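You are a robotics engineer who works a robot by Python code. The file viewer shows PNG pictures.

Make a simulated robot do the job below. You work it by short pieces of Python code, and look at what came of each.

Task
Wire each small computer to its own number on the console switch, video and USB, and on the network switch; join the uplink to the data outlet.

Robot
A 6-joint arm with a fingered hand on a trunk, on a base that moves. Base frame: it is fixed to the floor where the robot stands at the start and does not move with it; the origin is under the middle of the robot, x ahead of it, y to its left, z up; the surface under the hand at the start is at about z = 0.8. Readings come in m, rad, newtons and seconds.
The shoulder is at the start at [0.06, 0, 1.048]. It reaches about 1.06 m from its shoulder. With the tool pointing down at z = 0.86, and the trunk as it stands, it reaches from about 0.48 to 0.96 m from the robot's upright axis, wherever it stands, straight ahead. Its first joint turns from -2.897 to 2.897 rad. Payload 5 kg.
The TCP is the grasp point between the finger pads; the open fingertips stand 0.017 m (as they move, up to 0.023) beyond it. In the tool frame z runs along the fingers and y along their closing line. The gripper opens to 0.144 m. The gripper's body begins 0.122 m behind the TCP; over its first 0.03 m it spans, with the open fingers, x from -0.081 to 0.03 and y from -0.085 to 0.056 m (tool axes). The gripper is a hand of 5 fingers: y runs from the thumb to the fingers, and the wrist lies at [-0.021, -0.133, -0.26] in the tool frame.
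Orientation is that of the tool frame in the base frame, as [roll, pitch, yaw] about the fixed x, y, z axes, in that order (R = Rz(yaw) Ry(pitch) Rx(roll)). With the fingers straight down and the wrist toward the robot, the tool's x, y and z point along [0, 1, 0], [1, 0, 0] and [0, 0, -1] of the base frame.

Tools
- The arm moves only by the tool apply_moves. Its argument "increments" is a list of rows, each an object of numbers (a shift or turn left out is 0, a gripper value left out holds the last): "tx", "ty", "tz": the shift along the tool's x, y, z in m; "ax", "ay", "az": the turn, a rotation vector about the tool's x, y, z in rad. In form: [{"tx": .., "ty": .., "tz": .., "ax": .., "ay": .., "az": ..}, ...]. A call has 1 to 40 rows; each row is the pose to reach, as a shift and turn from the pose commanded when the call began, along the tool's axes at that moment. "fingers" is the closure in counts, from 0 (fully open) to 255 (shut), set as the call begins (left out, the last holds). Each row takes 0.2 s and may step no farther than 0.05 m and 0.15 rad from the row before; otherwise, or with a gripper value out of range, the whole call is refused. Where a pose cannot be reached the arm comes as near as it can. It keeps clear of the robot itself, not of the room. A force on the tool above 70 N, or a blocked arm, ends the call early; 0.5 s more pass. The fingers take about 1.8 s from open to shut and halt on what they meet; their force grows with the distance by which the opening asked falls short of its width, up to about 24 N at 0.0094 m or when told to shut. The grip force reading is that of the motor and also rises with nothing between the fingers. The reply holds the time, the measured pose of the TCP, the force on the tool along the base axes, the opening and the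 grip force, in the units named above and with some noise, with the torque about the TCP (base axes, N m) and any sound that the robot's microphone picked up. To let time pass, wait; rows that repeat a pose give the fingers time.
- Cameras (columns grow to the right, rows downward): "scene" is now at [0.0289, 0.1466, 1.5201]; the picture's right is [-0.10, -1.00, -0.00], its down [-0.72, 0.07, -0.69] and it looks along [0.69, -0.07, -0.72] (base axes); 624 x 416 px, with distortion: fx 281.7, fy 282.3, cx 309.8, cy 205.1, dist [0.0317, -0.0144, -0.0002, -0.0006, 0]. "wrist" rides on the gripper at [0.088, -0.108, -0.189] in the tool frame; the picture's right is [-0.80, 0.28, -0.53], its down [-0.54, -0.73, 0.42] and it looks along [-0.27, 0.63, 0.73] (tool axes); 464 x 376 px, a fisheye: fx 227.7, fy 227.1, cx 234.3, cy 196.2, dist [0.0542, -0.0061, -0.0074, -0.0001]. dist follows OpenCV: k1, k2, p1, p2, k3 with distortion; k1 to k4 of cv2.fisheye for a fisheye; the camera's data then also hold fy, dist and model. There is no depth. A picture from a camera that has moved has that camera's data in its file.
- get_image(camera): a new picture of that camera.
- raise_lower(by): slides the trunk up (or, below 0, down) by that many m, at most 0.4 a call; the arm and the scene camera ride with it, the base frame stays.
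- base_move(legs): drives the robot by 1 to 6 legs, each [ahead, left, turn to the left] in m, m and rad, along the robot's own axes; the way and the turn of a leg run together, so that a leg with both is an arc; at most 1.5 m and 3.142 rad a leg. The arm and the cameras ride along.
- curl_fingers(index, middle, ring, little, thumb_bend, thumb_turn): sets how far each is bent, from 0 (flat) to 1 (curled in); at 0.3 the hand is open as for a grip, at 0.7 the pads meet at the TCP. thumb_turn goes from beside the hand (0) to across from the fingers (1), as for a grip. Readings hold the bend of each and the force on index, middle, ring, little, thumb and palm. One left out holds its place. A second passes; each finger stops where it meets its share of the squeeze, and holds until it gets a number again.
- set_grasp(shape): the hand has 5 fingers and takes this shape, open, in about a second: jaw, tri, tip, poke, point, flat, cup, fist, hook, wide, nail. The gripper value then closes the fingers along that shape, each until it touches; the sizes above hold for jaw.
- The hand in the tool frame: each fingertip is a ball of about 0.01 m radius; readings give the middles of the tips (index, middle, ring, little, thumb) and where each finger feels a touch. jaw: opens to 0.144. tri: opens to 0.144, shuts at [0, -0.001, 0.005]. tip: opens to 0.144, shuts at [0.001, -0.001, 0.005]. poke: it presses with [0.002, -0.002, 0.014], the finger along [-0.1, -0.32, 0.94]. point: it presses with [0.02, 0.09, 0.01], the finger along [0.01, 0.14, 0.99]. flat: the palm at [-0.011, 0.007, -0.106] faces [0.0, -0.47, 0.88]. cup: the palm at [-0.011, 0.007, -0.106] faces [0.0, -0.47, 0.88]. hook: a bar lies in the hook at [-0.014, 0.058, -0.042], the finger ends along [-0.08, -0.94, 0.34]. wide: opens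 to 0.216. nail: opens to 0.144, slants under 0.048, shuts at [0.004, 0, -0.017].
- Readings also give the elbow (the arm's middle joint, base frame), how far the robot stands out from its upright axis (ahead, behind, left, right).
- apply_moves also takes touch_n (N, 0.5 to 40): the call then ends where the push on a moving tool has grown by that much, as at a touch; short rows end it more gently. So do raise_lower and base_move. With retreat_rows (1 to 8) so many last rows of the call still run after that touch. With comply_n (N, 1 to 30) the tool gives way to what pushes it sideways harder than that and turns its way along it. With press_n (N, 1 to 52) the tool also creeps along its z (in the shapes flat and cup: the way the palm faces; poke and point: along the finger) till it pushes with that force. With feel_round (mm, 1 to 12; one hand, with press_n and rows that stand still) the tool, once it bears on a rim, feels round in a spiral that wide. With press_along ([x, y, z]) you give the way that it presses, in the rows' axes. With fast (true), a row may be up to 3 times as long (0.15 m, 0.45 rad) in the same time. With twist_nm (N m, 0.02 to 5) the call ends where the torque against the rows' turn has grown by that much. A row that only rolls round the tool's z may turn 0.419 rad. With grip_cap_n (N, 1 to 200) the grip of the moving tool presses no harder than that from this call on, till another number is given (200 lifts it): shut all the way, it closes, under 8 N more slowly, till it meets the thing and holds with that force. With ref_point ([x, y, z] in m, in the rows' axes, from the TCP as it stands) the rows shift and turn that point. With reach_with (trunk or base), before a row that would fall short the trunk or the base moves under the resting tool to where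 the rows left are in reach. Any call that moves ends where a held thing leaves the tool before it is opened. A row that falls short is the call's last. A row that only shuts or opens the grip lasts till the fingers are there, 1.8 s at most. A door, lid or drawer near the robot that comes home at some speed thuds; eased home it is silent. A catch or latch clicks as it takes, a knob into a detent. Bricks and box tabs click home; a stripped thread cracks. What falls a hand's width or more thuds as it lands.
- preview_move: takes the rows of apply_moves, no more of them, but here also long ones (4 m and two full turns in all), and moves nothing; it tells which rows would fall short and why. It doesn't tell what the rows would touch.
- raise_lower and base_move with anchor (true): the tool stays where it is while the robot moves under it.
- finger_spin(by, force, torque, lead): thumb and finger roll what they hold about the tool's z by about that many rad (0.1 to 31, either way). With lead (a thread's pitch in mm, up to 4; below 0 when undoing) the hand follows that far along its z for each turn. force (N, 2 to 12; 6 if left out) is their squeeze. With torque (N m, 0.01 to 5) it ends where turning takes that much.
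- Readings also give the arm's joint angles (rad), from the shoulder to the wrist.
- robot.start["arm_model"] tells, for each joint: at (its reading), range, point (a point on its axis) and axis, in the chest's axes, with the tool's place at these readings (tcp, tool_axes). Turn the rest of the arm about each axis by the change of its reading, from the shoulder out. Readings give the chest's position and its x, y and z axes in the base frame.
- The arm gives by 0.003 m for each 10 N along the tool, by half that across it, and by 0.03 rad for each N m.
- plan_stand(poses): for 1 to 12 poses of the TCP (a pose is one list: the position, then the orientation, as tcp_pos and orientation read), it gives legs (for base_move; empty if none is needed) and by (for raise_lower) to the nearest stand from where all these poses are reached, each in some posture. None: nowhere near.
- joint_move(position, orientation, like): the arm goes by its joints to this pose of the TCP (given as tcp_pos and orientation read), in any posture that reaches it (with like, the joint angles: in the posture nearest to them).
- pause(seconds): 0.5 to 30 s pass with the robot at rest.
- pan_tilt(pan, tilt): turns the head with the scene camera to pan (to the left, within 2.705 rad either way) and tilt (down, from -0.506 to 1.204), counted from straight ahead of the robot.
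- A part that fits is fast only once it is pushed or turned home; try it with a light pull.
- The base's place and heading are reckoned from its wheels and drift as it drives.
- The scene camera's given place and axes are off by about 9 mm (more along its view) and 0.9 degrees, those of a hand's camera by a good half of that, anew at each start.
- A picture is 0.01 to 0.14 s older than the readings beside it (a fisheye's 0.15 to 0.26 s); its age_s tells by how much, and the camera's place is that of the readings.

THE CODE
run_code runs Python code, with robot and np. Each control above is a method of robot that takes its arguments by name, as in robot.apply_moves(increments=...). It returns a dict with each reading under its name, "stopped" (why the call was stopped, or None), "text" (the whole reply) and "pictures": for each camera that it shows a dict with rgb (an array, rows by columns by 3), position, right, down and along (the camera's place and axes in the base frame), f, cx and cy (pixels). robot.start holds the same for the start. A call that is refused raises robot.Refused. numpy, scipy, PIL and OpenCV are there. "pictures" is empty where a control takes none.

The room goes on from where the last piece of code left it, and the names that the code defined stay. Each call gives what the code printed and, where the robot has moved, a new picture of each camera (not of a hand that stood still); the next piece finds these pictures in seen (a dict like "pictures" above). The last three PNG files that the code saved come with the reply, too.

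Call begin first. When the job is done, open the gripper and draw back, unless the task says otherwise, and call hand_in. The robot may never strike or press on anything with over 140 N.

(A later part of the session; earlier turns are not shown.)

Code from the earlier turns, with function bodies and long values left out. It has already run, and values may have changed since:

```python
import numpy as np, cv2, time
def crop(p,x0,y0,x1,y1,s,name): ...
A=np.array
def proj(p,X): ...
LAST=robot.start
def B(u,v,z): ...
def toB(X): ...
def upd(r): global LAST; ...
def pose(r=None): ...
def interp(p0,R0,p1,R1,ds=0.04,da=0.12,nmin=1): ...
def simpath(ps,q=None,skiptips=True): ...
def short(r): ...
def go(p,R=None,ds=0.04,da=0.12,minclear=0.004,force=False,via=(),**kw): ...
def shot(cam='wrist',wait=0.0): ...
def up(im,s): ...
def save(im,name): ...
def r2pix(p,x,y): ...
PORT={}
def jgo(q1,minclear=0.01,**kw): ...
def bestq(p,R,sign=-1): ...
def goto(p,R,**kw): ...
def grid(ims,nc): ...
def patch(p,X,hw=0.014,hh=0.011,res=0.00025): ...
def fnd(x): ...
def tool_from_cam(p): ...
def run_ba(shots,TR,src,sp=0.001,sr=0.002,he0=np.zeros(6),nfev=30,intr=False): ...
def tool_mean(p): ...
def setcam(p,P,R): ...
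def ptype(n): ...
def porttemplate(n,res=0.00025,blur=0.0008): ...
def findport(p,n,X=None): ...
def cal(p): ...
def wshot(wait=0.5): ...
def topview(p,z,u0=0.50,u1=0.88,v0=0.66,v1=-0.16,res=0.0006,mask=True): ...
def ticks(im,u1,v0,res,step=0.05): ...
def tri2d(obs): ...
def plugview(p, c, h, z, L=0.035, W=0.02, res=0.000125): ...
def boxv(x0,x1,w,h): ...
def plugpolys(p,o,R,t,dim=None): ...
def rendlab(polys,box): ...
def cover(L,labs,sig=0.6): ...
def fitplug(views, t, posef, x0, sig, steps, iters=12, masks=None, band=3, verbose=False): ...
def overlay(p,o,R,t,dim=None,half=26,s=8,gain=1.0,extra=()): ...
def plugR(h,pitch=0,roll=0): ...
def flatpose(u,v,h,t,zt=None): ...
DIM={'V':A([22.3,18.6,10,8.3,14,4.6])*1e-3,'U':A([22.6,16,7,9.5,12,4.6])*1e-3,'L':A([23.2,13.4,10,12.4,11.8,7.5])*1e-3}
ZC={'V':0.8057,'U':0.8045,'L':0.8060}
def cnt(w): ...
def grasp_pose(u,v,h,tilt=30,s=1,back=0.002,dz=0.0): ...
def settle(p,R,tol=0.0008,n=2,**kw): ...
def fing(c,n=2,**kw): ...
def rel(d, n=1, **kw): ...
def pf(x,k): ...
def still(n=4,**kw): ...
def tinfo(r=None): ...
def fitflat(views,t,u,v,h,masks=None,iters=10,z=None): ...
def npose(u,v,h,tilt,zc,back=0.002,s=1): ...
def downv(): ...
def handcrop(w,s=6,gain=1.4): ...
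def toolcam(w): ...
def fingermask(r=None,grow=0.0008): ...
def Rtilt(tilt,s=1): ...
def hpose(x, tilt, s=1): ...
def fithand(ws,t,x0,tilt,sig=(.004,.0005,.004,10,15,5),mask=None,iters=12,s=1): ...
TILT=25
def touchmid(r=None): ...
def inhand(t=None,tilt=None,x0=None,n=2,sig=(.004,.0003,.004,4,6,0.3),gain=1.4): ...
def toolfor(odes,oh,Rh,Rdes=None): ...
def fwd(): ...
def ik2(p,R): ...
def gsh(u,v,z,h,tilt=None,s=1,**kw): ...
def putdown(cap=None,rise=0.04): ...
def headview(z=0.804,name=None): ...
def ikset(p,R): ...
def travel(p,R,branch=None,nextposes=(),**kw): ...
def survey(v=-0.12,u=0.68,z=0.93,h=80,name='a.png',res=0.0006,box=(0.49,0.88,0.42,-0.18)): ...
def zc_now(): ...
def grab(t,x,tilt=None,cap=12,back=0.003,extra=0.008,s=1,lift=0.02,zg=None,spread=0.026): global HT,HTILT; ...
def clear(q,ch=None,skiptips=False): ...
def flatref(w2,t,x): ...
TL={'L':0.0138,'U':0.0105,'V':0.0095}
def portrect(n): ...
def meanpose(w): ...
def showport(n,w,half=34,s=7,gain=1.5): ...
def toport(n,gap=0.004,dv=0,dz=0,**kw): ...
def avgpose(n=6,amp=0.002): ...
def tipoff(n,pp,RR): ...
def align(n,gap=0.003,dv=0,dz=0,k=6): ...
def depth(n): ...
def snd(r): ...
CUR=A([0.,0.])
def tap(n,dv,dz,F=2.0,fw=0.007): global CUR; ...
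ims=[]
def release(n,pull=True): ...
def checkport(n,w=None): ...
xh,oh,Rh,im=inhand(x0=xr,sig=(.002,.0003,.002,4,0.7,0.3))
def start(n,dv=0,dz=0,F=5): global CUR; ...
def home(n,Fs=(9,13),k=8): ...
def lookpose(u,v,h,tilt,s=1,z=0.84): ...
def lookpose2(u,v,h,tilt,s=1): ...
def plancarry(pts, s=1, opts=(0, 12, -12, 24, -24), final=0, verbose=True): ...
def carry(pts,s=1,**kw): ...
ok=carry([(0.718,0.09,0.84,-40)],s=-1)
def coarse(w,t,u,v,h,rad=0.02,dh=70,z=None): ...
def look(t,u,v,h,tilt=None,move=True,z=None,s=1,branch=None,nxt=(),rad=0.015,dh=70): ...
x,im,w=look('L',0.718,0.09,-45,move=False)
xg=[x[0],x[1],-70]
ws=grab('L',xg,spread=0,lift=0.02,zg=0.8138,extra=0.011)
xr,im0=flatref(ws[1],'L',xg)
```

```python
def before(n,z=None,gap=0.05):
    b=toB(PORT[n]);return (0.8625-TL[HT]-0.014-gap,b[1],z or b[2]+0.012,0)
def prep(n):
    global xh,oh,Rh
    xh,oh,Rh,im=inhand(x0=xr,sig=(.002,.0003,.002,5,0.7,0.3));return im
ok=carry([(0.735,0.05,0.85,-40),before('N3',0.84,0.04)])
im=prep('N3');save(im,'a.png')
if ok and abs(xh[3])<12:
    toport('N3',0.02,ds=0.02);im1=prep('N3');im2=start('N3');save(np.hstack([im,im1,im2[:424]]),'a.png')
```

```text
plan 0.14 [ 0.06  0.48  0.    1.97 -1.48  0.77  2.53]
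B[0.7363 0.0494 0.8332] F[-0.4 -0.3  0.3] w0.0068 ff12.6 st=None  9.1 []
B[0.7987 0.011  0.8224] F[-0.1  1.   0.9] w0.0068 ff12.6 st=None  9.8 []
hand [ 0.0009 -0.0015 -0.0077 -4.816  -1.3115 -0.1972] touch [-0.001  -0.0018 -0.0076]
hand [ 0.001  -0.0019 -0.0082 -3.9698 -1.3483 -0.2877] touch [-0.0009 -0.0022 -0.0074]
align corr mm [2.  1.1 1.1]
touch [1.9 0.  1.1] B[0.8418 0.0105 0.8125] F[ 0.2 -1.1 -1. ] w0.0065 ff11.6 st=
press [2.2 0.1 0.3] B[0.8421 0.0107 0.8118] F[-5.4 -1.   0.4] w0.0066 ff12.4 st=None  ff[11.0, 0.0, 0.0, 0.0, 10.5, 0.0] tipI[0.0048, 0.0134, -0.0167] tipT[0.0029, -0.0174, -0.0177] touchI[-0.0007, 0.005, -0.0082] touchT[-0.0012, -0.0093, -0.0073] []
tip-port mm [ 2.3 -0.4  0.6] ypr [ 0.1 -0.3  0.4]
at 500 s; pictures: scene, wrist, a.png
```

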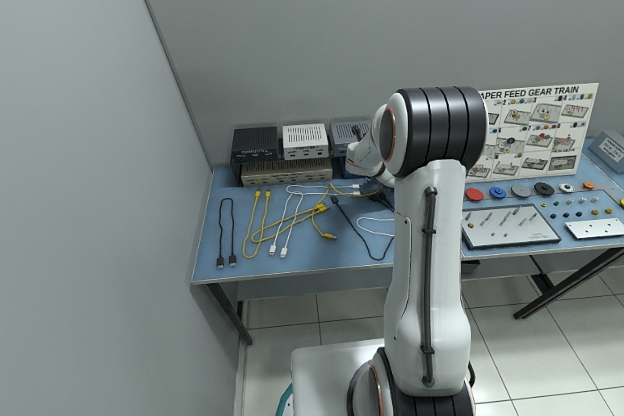

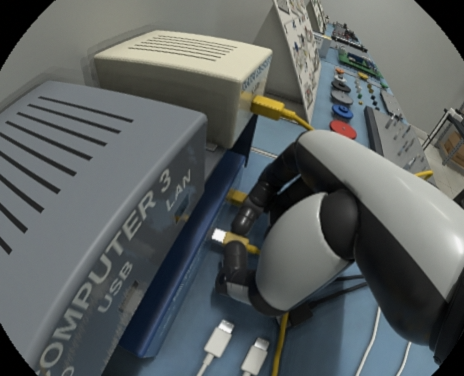

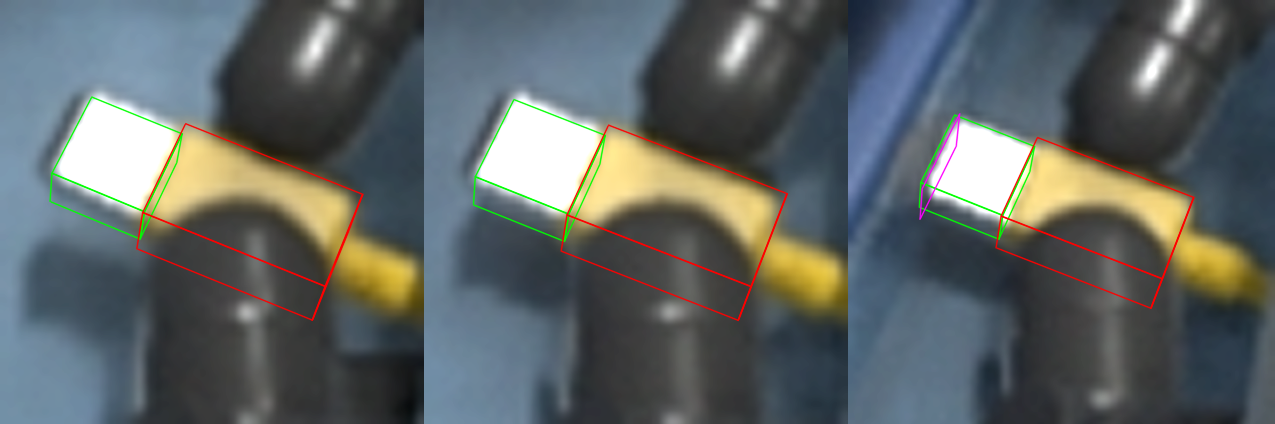

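```python
def wiggle(n,F=7,rad=0.0008,turns=2,**kw):
    R0=pose()[1];rows=[]
    N=8*turns
    for k in range(1,N+1):
        a=2*np.pi*k/8;rr=rad*min(1,k/3,(N-k)/2);t=R0.T@B(0,rr*np.cos(a),rr*np.sin(a));rows.append(dict(tx=float(t[0]),ty=float(t[1]),tz=float(t[2])))
    r=upd(robot.apply_moves(increments=rows,press_n=F,press_along=fwd(),**kw));print('wig',np.round(depth(n),1),short(r),tinfo(),snd(r));return r
r=wiggle('N3',7,grip_cap_n=200,fingers=255)
save(showport('N3',wshot(),half=30)[0],'a.png')
```

```text
wig [ 0.5 -1.2  0.9] B[0.8404 0.0094 0.8123] F[-6.9 -0.5 -1. ] w0.0023 ff23.8 st=None  ff[28.9, 0.0, 0.1, 0.0, 22.1, 0.0] tipI[0.0151, 0.011, -0.0146] tipT[0.0015, -0.0152, -0.0165] touchI[0.0114, 0.0059, -0.005] touchT[0.009, -0.0092, -0.0063] []
tip-port mm [ 0.6 -1.  -0. ] ypr [-0.2 -0.2  0.1]
at 504 s; pictures: scene, wrist, a.png
```

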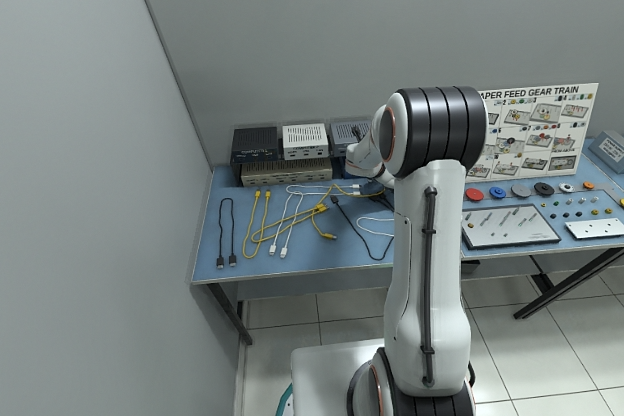

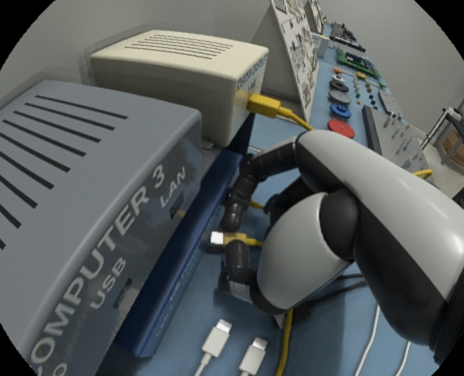

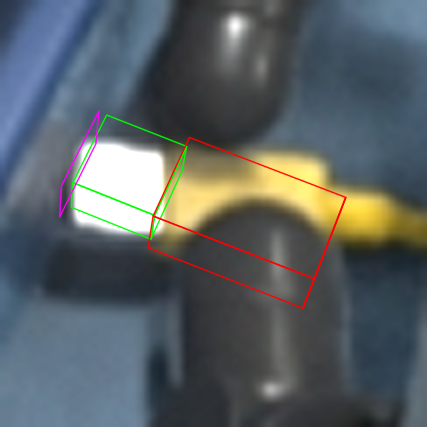

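```python
r=still(4,fingers=255,grip_cap_n=10);print(short(r),tinfo())
r=rel([-0.012,0,0],n=4);r=still(4);print(short(r),tinfo())
xh,oh,Rh,im=inhand(x0=xh,sig=(.002,.0005,.002,12,2,0.3));save(im,'a.png')
```

```text
B[0.8429 0.0113 0.8128] F[-1.1  0.4 -0.2] w0.0017 ff10.5 st=None  ff[13.2, 0.1, 0.0, 0.0, 13.5, 0.0] tipI[0.0041, 0.012, -0.0138] tipT[0.0013, -0.0178, -0.0159] touchI[-0.0024, 0.0054, -0.006] touchT[-0.0049, -0.0087, -0.0057]
B[0.8299 0.0116 0.8124] F[ 0.4 -0.2  0.5] w0.0018 ff10.1 st=None  ff[11.5, 0.1, 0.0, 0.0, 11.6, 0.1] tipI[0.0041, 0.012, -0.0138] tipT[0.0013, -0.0169, -0.0158] touchI[-0.0005, 0.0051, -0.006] touchT[-0.0027, -0.0091, -0.0058]
hand [-0.0045 -0.002  -0.0044 -8.6509 -4.3824 -0.074 ] touch [-0.0026 -0.0021 -0.0053]
at 509 s; pictures: scene, wrist, a.png
```

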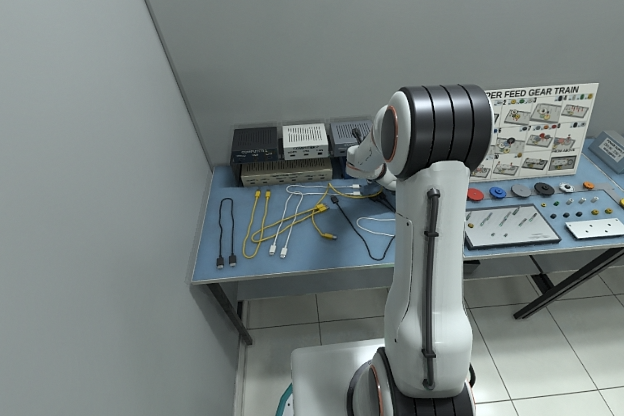

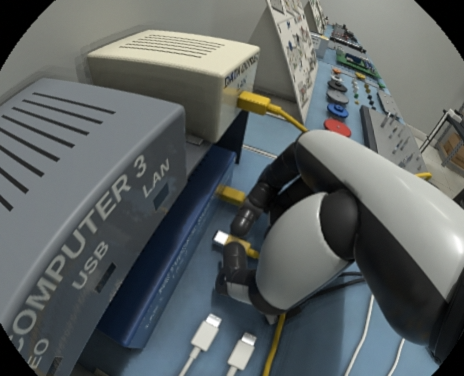

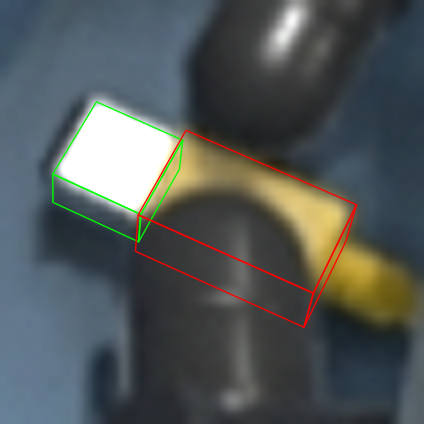

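```python
rel([-0.02,0,0.02],n=3)
ok=carry([(0.76,0.03,0.85,-30),(0.715,0.075,0.84,-62)])
if ok:
    putdown()
    x,im,w=look('L',0.715,0.08,-68,move=False,rad=0.025);save(im,'a.png')
```

```text
plan 0.15 [-0.12  0.72  0.    1.56 -1.09  1.73  2.65]
B[0.7625 0.0286 0.8351] F[1.2 0.6 0.3] w0.0017 ff10.1 st=None  11.4 []
B[0.7171 0.0742 0.8212] F[-0.4 -0.6 -0.2] w0.0017 ff10.1 st=None  11.4 []
put B[0.7179 0.0713 0.8037] F[-0.7  1.3 -0.8] w0.0020 
plug [   0.7089    0.076  -113.7334] coarse [   0.708    0.079 -110.   ] 0.14 [-0.117, 0.682, 0.0, 1.555, -1.1, 1.772, 2.602]
at 521 s; pictures: scene, wrist, a.png
```

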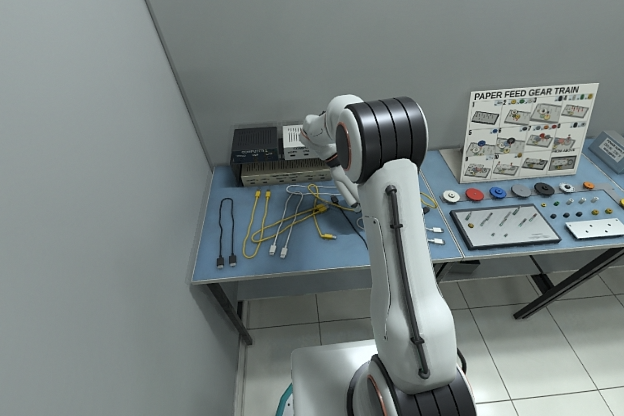

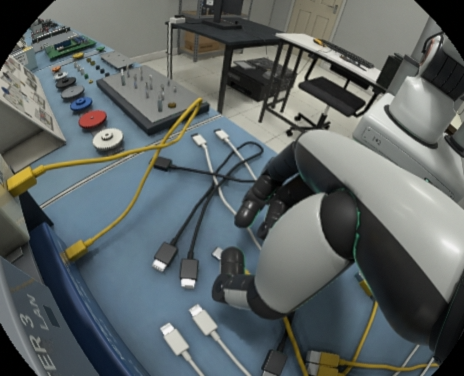

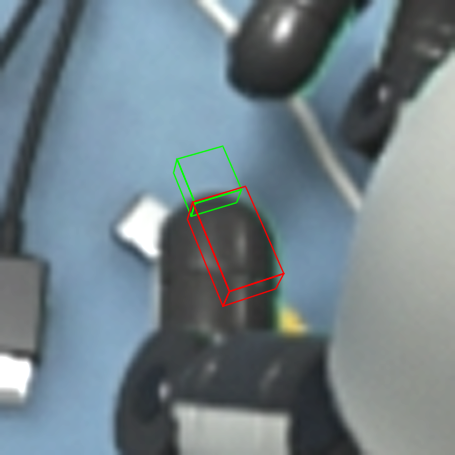

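```python
def relook(t,u,v,h,**kw):
    p,R=pose();hh=np.degrees(np.arctan2(*(toB(R[:,0])[[1,0]])))
    go(*lookpose(u,v,hh,HTILT),fingers=cnt(0.036),minclear=0);return look(t,u,v,h,move=False,**kw)
x,im,w=relook('L',0.718,0.078,-72);save(im,'a.png')
print([(np.round(q,2),clear(q,skiptips=True)) for q in ikset(*npose(*x,25,0.813))])
```

```text
plug [  0.7181   0.0782 -78.1064] coarse [  0.718   0.078 -82.   ] 0.7 [-0.168, 0.738, 0.0, 1.525, -1.082, 1.778, 2.651]
[(array([-0.08,  0.88,  0.  ,  1.35, -1.03,  1.91,  2.71]), (0.018127300946842645, 'rack', 10))]
at 522 s; pictures: scene, wrist, a.png
```

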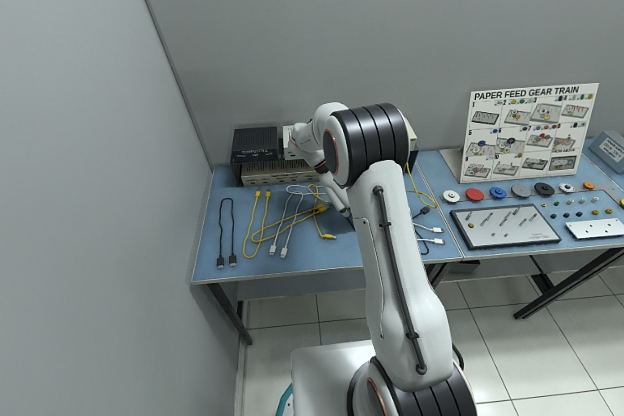

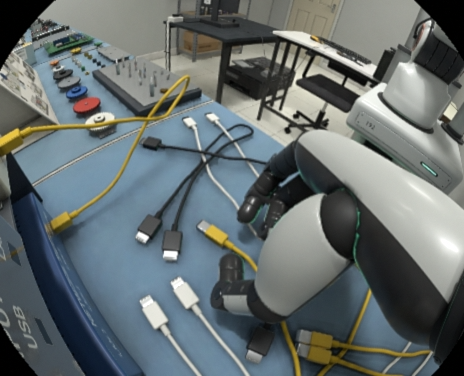

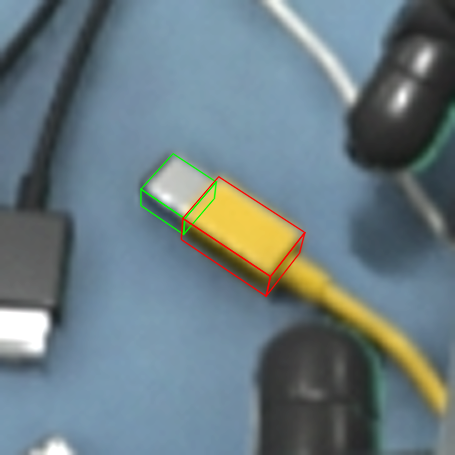

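```python
def start(n,dv=0,dz=0.5,F=7,cap=15):
    global CUR
    toport(n,0.005,ds=0.01);align(n,0.003,dv/1000,dz/1000);CUR=A([dv,dz],float)
    r=rel([0.008,0,0],n=8,touch_n=2.5);print('touch',np.round(depth(n),1),short(r)[:60])
    r=still(8,press_n=F,press_along=fwd(),grip_cap_n=cap,fingers=255);print('press',np.round(depth(n),1),short(r),tinfo(),snd(r))
    return showport(n,wshot(),half=30)[0]
xg=[x[0],x[1],-79.5]
ws=grab('L',xg,spread=0,lift=0.02,zg=0.8135,back=0.0035)
xr,im0=flatref(ws[1],'L',xg)
ok=carry([(0.735,0.05,0.85,-40),before('N3',0.84,0.04)])
im=prep('N3');save(np.hstack([im0,im]),'a.png')
if ok and abs(xh[3])<8:
    toport('N3',0.02,ds=0.02);im1=prep('N3');im2=start('N3');save(np.hstack([im0,im1,im2[:424]]),'a.png')
```

```text
down zc 0.8107 ff[0.1, 0.0, 0.0, 0.1, 2.6, 0.1] tipI[0.0045, 0.0207, -0.0161] tipT[0.0039, -0.0214, -0.0173] touchINone touchT[-0.0024, -0.0168, -0.007]
shut zc 0.8139 B[0.7183 0.0772 0.797 ] F[ 0.6 -0.9  0.8] w0.0075 ff12.3 st=None  ff[8.8, 0.0, 0.0, 0.0, 8.8, 0.1] tipI[0.0053, 0.0131, -0.0159] tipT[0.003, -0.0162, -0.018] touchI[0.0028, 0.0065, -0.0118] touchT[0.0015, -0.0082, -0.0123]
up B[0.7179 0.0756 0.8166] F[-0.3 -0.2  0.1] w0.0074 ff12.1 st=None  ff[8.7, 0.0, 0.0, 0.0, 8.4, 0.0] tipI[0.0053, 0.0131, -0.0159] tipT[0.003, -0.0162, -0.018] touchI[0.0024, 0.0058, -0.0125] touchT[0.0017, -0.0086, -0.0133]
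flatref [ 0.0025 -0.0003 -0.0086  5.6159 -0.06    0.1858]
plan 0.14 [ 0.06  0.48  0.    1.97 -1.48  0.77  2.53]
B[0.74   0.0479 0.8337] F[ 0.4  0.9 -0.3] w0.0070 ff12.5 st=None  8.3 []
B[0.7979 0.0122 0.8223] F[-0.3 -0.4 -0.3] w0.0044 ff11.3 st=None  9.5 []
hand [ 0.0022 -0.0025 -0.0079 -4.2081 -0.3579 -0.1635] touch [ 0.0029 -0.0028 -0.0076]
hand [ 0.0014 -0.0029 -0.0062 -4.0175 -0.3139 -0.0203] touch [ 0.0057 -0.0031 -0.008 ]
align corr mm [ 1.4 -0.2 -0. ]
touch [1.3 0.5 0.5] B[0.84   0.0099 0.8135] F[-0.1 -0.  -0.2] w0.0009 ff12.0 st=
press [ 3.4 -0.2 -0.6] B[0.842  0.0092 0.8124] F[-6.1  0.8 -0.5] w0.0001 ff15.1 st=None  ff[16.3, 0.0, 0.0, 0.1, 18.6, 0.0] tipI[0.0062, 0.0066, -0.0177] tipT[0.0007, -0.0158, -0.0155] touchI[0.0039, 0.0012, -0.0115] touchT[0.0021, -0.0095, -0.0034] []
tip-port mm [ 2.9 -0.4 -0.4] ypr [ 0.1 -0.2  0.1]
at 553 s; pictures: scene, wrist, a.png
```

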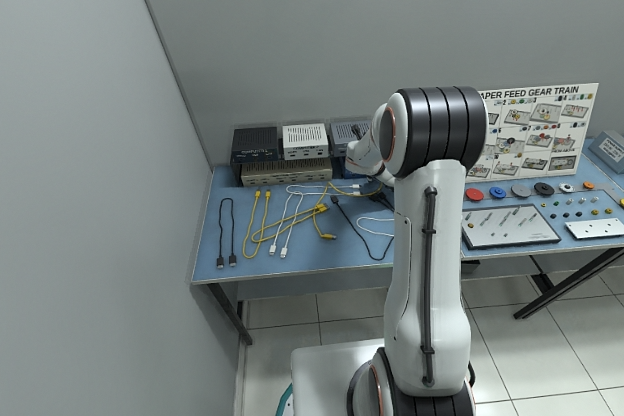

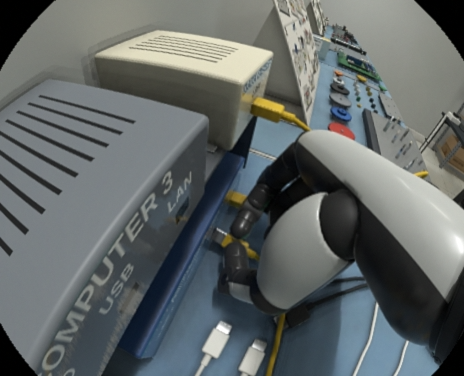

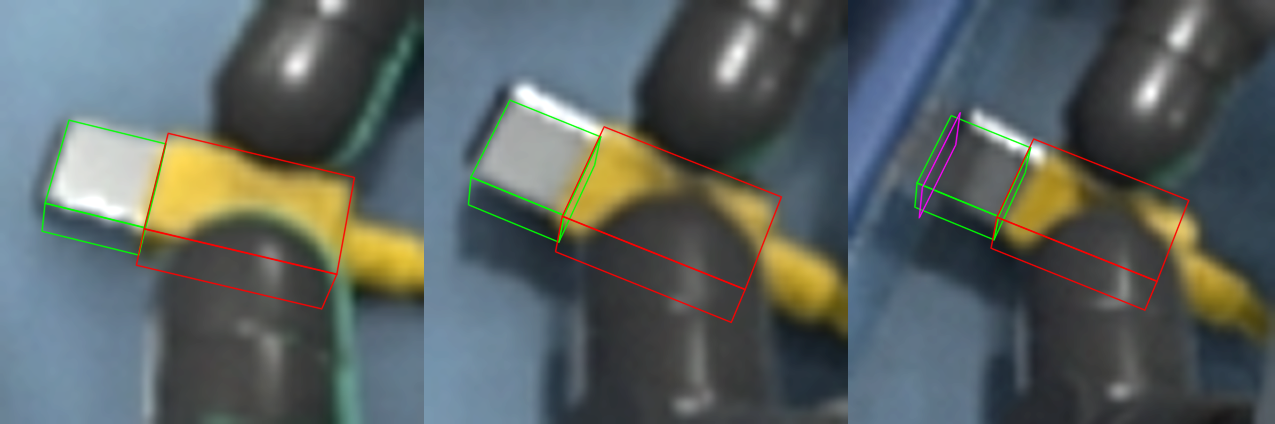

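```python
r=still(2,fingers=255,grip_cap_n=10);rel([-0.012,0,0],n=4);rel([-0.02,0,0.02],n=3)
ok=carry([(0.76,0.03,0.85,-30),(0.715,0.075,0.84,-62)])
w=wshot();save(handcrop(w,5),'b.png')
putdown()
w=survey(v=0.0,u=0.66,z=0.90,h=80,box=(0.49,0.88,0.50,-0.05),res=0.0005)
```

```text
plan 0.15 [-0.12  0.72  0.    1.56 -1.09  1.73  2.65]
B[0.7622 0.03   0.8337] F[-0.6 -0.3 -0.8] w0.0001 ff9.7 st=None  12.3 []
B[0.718  0.0723 0.8237] F[0.6 0.6 0.3] w0.0001 ff5.8 st=None  10.9 []
put B[0.7187 0.0715 0.8053] F[ 0.  -0.5  0.1] w0.0001
at 573 s; pictures: scene, wrist, b.png, a.png
```

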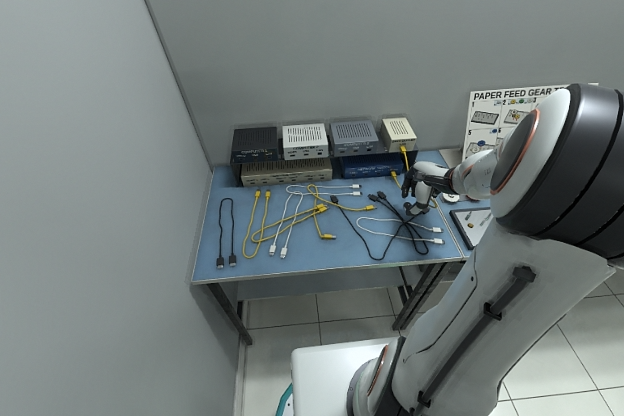

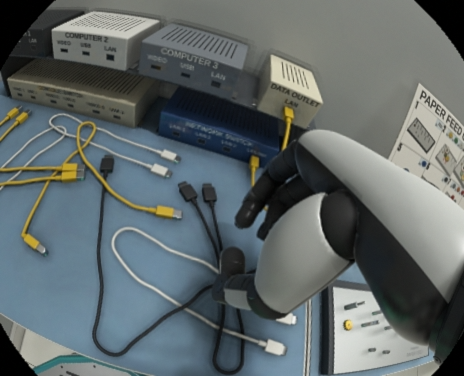

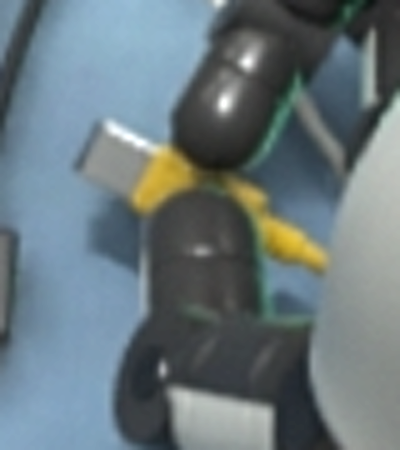

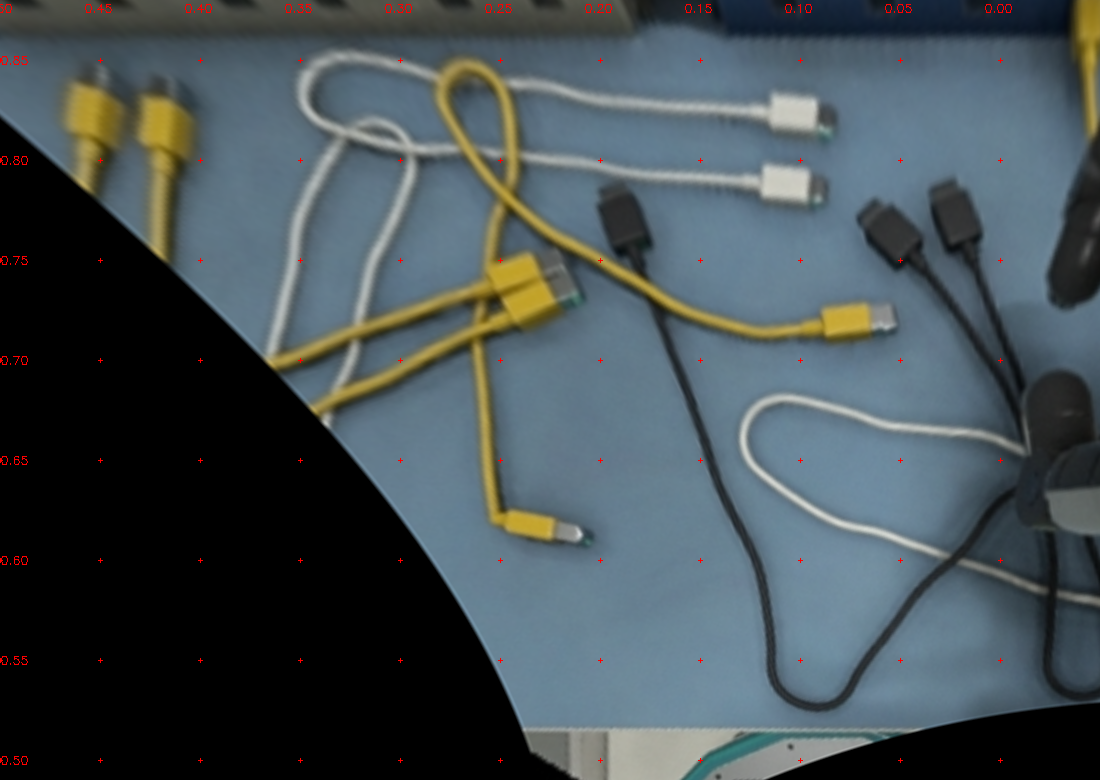

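```python
x,im,w=look('L',0.72,0.077,-88,tilt=10,s=-1,nxt=[npose(0.68,0.08,-90,10,1.1,s=-1)])
ws=grab('L',x,tilt=10,s=-1,spread=0,lift=0.03,zg=0.8155,back=0.0)
ims=[]
def headcrop(box=(180,110,460,290),s=2.5):
    p=shot('scene');return up(p['rgb'][box[1]:box[3],box[0]:box[2]],s)
for pt in [(0.70,0.06,0.92,-90),(0.68,0.05,1.0,-90),(0.68,0.06,1.1,-90)]:
    if not carry([pt],s=-1):break
    still(3);ims.append(wshot()['rgb'])
save(np.hstack(ims),'a.png');save(im,'b.png')
```

```text
Traceback (most recent call last):
  File "code73", line 2, in <module>
    x,im,w=look('L',0.72,0.077,-88,tilt=10,s=-1,nxt=[npose(0.68,0.08,-90,10,1.1,s=-1)])
           ~~~~^^^^^^^^^^^^^^^^^^^^^^^^^^^^^^^^^^^^^^^^^^^^^^^^^^^^^^^^^^^^^^^^^^^^^^^^
  File "code64", line 20, in look
    if move: travel(*lookpose(u,v,h,tilt,s),branch=branch,nextposes=[npose(u,v,h,tilt,0.813,s=s)]+list(nxt),fingers=cnt(0.036))
             ~~~~~~^^^^^^^^^^^^^^^^^^^^^^^^^^^^^^^^^^^^^^^^^^^^^^^^^^^^^^^^^^^^^^^^^^^^^^^^^^^^^^^^^^^^^^^^^^^^^^^^^^^^^^^^^^^^
  File "code42", line 34, in travel
    if not cands: raise RuntimeError('no way')
                  ^^^^^^^^^^^^^^^^^^^^^^^^^^^^
RuntimeError: no way
at 573 s; pictures: none, as the robot has not moved
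```

```python
for s,tilt in [(-1,10),(-1,-10),(-1,-20),(-1,25),(1,10),(1,20)]:
    p,R=npose(0.72,0.077,-88,tilt,0.813,s=s)
    for q in ikset(p,R):
        ok,q2,w,mj=simpath(interp(p,R,*npose(0.72,0.03,-88,tilt,1.12,s=s)),q)
        print(s,tilt,np.round(q,2),clear(q,skiptips=True),ok,round(mj,2),np.round(q2,2))
```

```text
-1 10 [ 0.2   0.32  0.    2.22  0.15 -0.07 -0.39] (0.03278429732643431, 'table', 1) True 0.14 [ 0.31 -0.07  0.    1.84 -0.13  0.84 -0.65]
-1 -10 [ 0.39  0.39  0.    2.14 -1.59 -0.43  1.58] (0.033304606619636766, 'table', 1) True 0.24 [ 0.48  0.02  0.    1.75 -2.31 -1.07  2.75]
-1 -10 [ 0.39  0.39  0.    2.14  1.34  0.43 -1.78] (0.03330170894516928, 'table', 1) True 0.23 [ 0.48  0.02  0.    1.75  0.26  1.07 -0.97]
-1 -20 [ 0.47  0.45  0.    2.08 -1.58 -0.65  1.72] (0.0316175378348388, 'table', 1) True 0.16 [ 0.55  0.09  0.    1.72 -2.1  -1.2   2.73]
-1 -20 [ 0.47  0.45  0.    2.08  1.23  0.65 -1.76] (0.03161718999722354, 'table', 1) True 0.15 [ 0.55  0.09  0.    1.72  0.38  1.2  -1.07]
-1 25 [ 0.04  0.33  0.    2.25  1.24 -0.39 -1.34] (0.029032537358015163, 'table', 1) False 0.35 [ 0.15 -0.1   0.    1.98  2.86 -0.66 -2.99]
-1 25 [ 0.04  0.33  0.    2.25 -2.1   0.39  1.6 ] (0.029036087370995077, 'table', 1) True 0.34 [ 0.16 -0.11  0.    1.91 -0.58  0.76 -0.3 ]
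1 10 [ 0.04  0.91  0.    1.22 -2.64 -2.03  0.72] (0.009085871040843817, 'rack', 9) False 0.17 [ 0.08  0.72  0.    1.06 -2.26 -2.64  1.03]
1 10 [ 0.04  0.91  0.    1.22 -0.85  2.03  2.51] (0.00908171756260006, 'rack', 9) False 0.17 [ 0.08  0.72  0.    1.06 -1.32  2.64  1.98]
1 20 [-0.02  0.93  0.    1.23 -2.74 -2.03  0.87] (0.005937443128720465, 'rack', 9) False 0.21 [ 0.03  0.7   0.    1.04 -2.26 -2.79  1.24]
1 20 [-0.02  0.93  0.    1.23 -0.96  2.03  2.66] (0.005930444491592447, 'rack', 9) False 0.22 [ 0.03  0.7   0.    1.04 -1.58  2.79  1.92]
at 573 s; pictures: none, as the robot has not moved
```

```python
x,im,w=look('L',0.72,0.077,-88,tilt=-15,s=-1,nxt=[npose(0.70,0.04,-90,-15,1.12,s=-1)],branch=1)
save(im,'b.png')
ws=grab('L',x,tilt=-15,s=-1,spread=0,lift=0.03,zg=0.8155,back=0.0)
ims=[]
for pt in [(0.70,0.06,0.92,-90),(0.69,0.04,1.0,-90),(0.69,0.04,1.1,-90)]:
    if not carry([pt],s=-1):break
    still(3);ims.append(wshot()['rgb'])
save(np.hstack(ims),'a.png')
```

```text
plug [  0.7166   0.0758 -84.5077] coarse [  0.717   0.075 -78.   ] 0.67 [0.487, 0.361, 0.0, 2.107, 1.103, 0.602, -1.651]
down zc 0.8116 ff[0.0, 0.1, 0.0, 0.0, 1.2, 0.0] tipI[0.0035, 0.0212, -0.0156] tipT[0.0028, -0.0221, -0.0177] touchINone touchT[-0.0016, -0.0144, -0.0068]
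shut zc 0.8143 B[0.7179 0.0781 0.797 ] F[ 1.2  0.3 -0.1] w0.0075 ff12.0 st=None  ff[9.6, 0.0, 0.0, 0.1, 9.8, 0.0] tipI[0.0049, 0.0127, -0.0157] tipT[0.0035, -0.0162, -0.0182] touchI[0.0005, 0.0057, -0.0101] touchT[0.0009, -0.0076, -0.011]
up B[0.7191 0.0786 0.8273] F[ 0.4  0.9 -0.3] w0.0075 ff12.4 st=None  ff[9.5, 0.1, 0.0, 0.0, 9.5, 0.0] tipI[0.0049, 0.0127, -0.0157] tipT[0.0035, -0.0162, -0.0182] touchI[0.0007, 0.0069, -0.0103] touchT[0.0008, -0.0085, -0.0117]
plan 0.08 [ 0.48  0.17  0.    2.12  0.84  0.66 -1.35]
B[0.6988 0.0612 0.9032] F[ 0.4 -0.9  0.6] w0.0079 ff11.1 st=None  9.6 []
plan 0.06 [ 0.53  0.05  0.    2.04  0.59  0.84 -1.18]
B[0.6894 0.0419 0.982 ] F[-0.3  0.4 -0.3] w0.0079 ff12.1 st=None  9.4 []
plan 0.04 [ 0.53 -0.03  0.    1.88  0.36  1.06 -1.02]
B[0.6898 0.0382 1.084 ] F[-0.9 -0.6  0. ] w0.0079 ff12.0 st=None  9.2 []
at 595 s; pictures: scene, wrist, b.png, a.png
```

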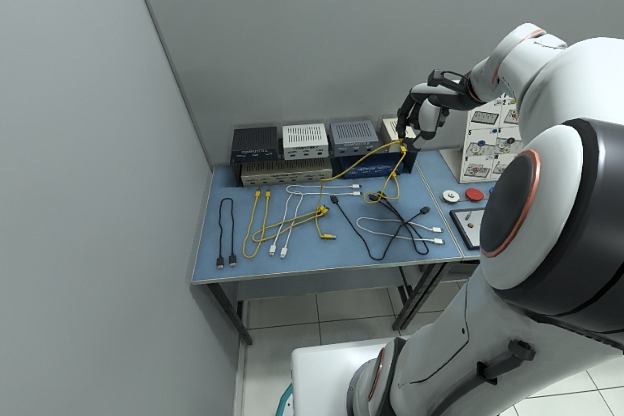

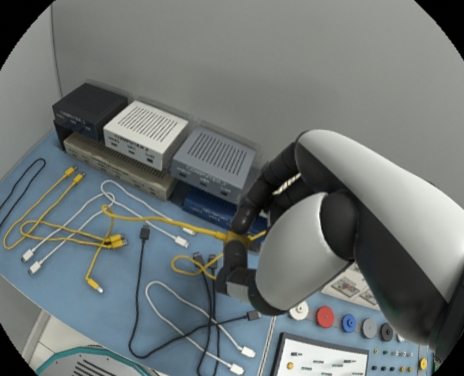

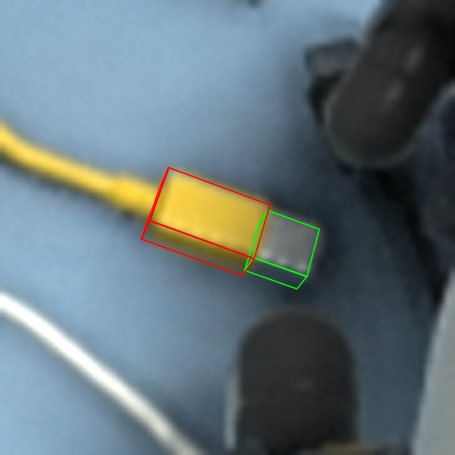

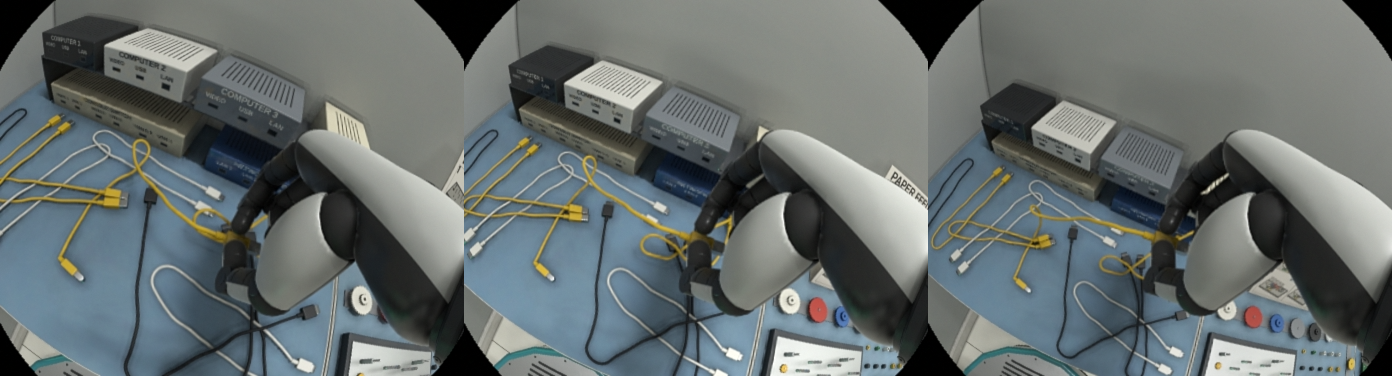

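```python
crop(seen['scene'],280,120,450,260,6,'a.png');crop(seen['wrist'],60,170,250,320,5,'b.png')
```

```text
at 595 s; pictures: a.png, b.png
```

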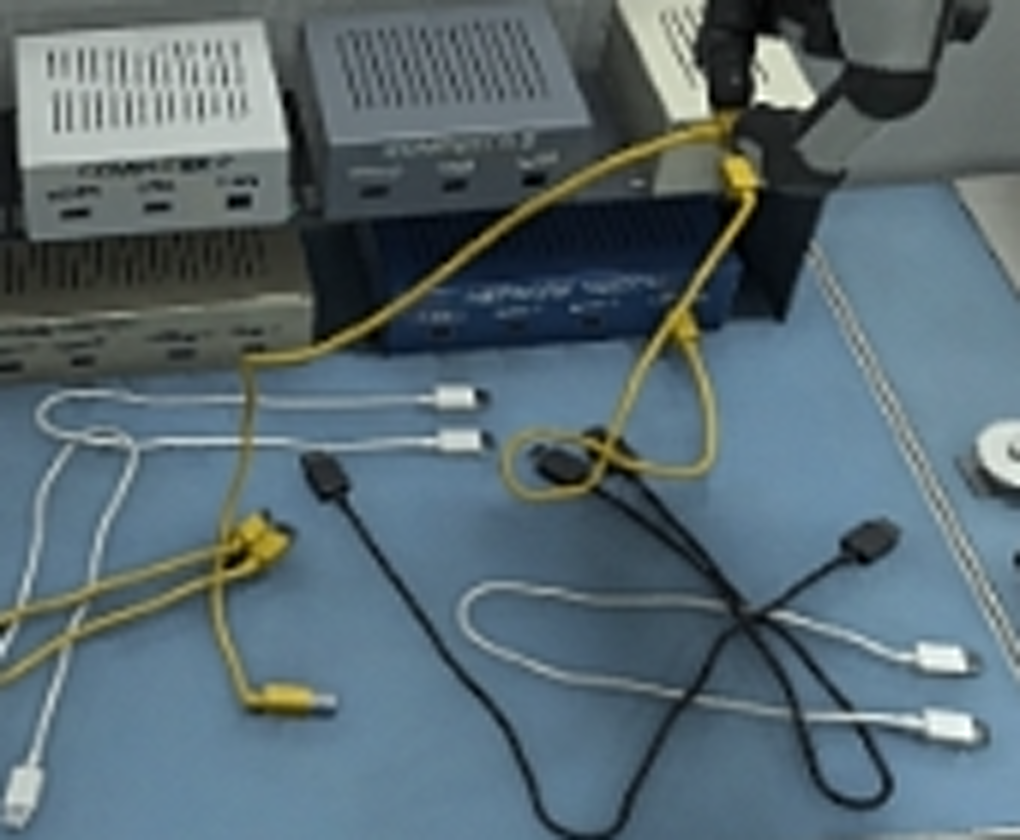

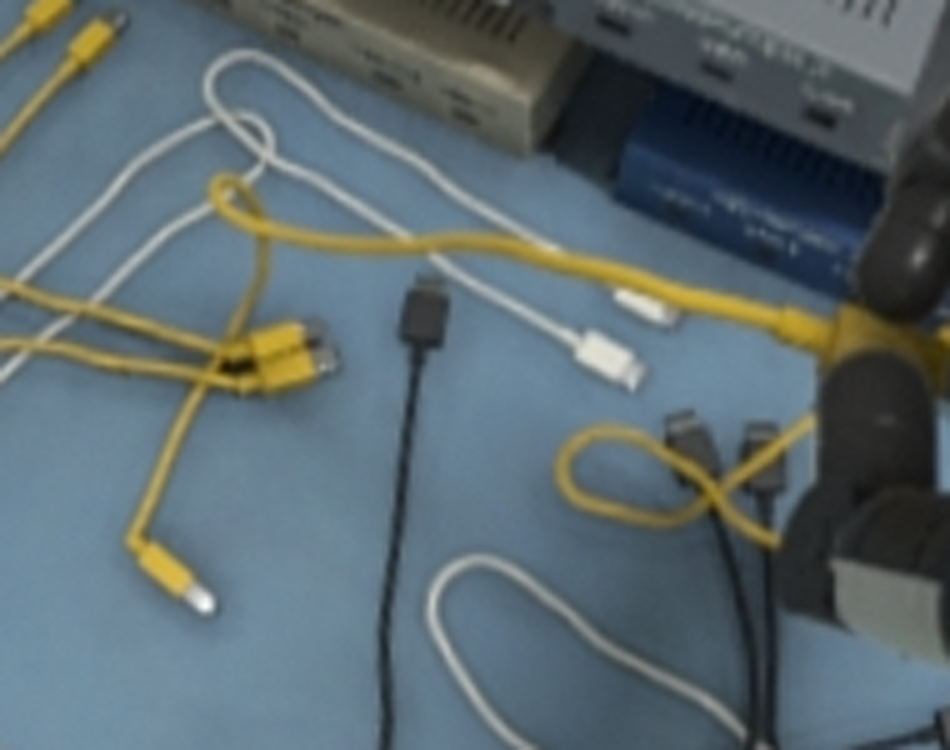

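```python
ims=[];ims2=[]
for pt in [(0.69,0.02,1.17,-90),(0.69,0.0,1.24,-90),(0.69,-0.02,1.30,-90)]:
    if not carry([pt],s=-1):break
    still(5);ims.append(wshot()['rgb']);ims2.append(shot('scene')['rgb'][40:290,250:500])
save(np.hstack(ims),'a.png');save(up(np.hstack(ims2),2),'b.png')
```

```text
plan 0.05 [ 0.57 -0.02  0.    1.7   0.25  1.26 -1.  ]
B[0.6903 0.0218 1.1525] F[-0.6 -0.3 -0.7] w0.0079 ff12.0 st=None  9.2 []
plan 0.06 [ 0.61  0.02  0.    1.48  0.14  1.46 -1.  ]
B[0.6896 0.0015 1.2219] F[ 0.2 -0.7  0.1] w0.0075 ff11.9 st=None  9.2 []
plan 0.07 [ 0.64  0.1   0.    1.24  0.05  1.67 -1.03]
B[ 0.6919 -0.0188  1.2817] F[ 0.4  0.1 -0.5] w0.0071 ff12.0 st=None  9.2 []
at 604 s; pictures: scene, wrist, a.png, b.png
```

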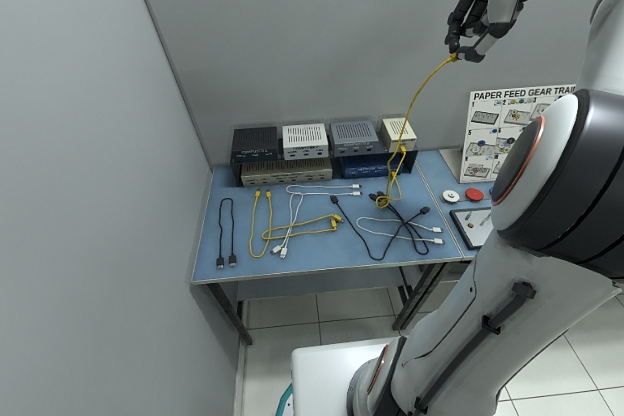

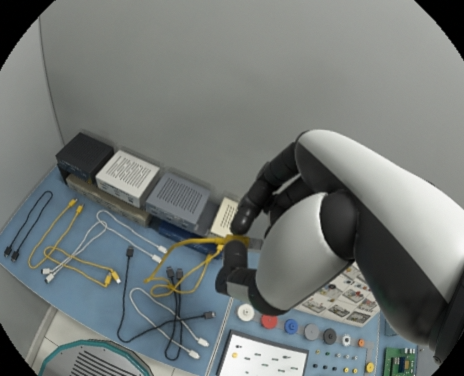

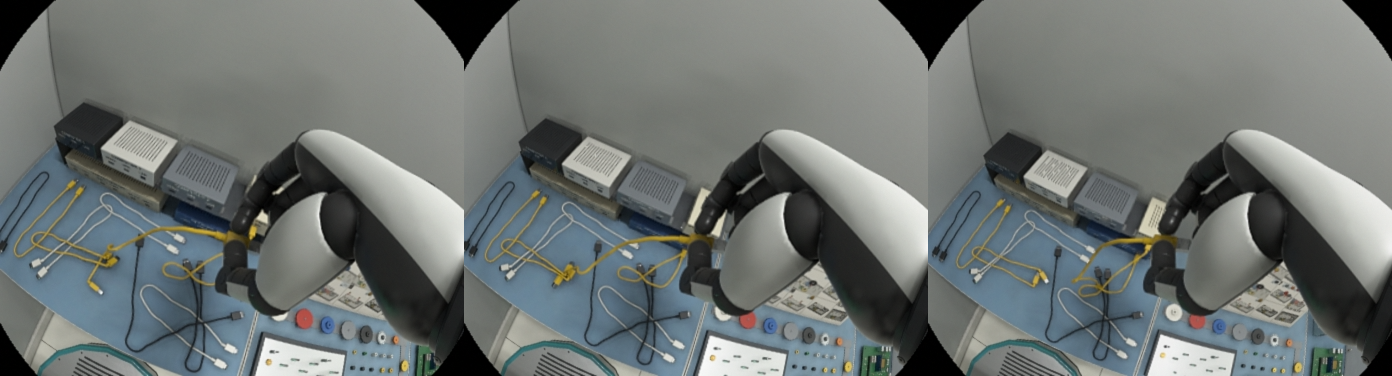

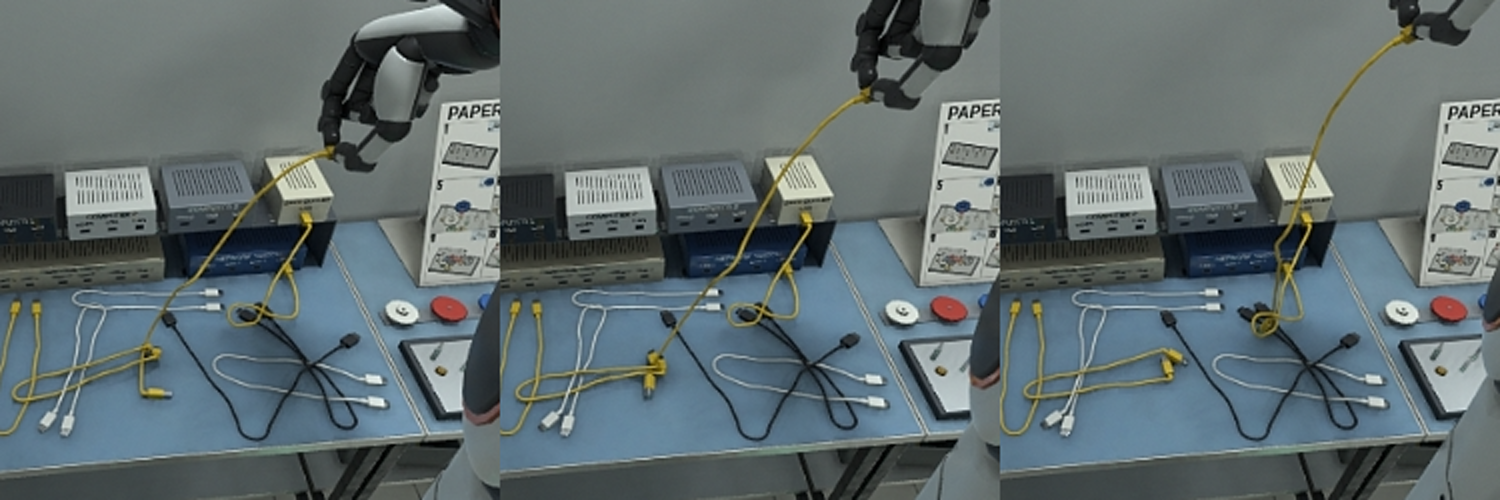

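```python
hs=shot('scene');ws_=wshot()
ob=[]
for n in ['P2V','P2U','P2L','P3V','P3U','P3L','K1V','K1U','K2V','K2U','K3V','K3U']:
    uv=proj(hs,PORT[n])[0];ob.append((n,uv))
im=up(hs['rgb'][120:200,220:430],6)
for n,uv in ob: cv2.drawMarker(im,tuple(np.round((uv-[220,120]+0.5)*6-0.5).astype(int)),(255,0,0),cv2.MARKER_CROSS,5,1)
save(im,'a.png')
save(np.hstack([up(hs['rgb'][150:270,310:430],6),up(ws_['rgb'][220:340,90:210],6)]),'b.png')
```

```text
at 604 s; pictures: scene, wrist, a.png, b.png
```

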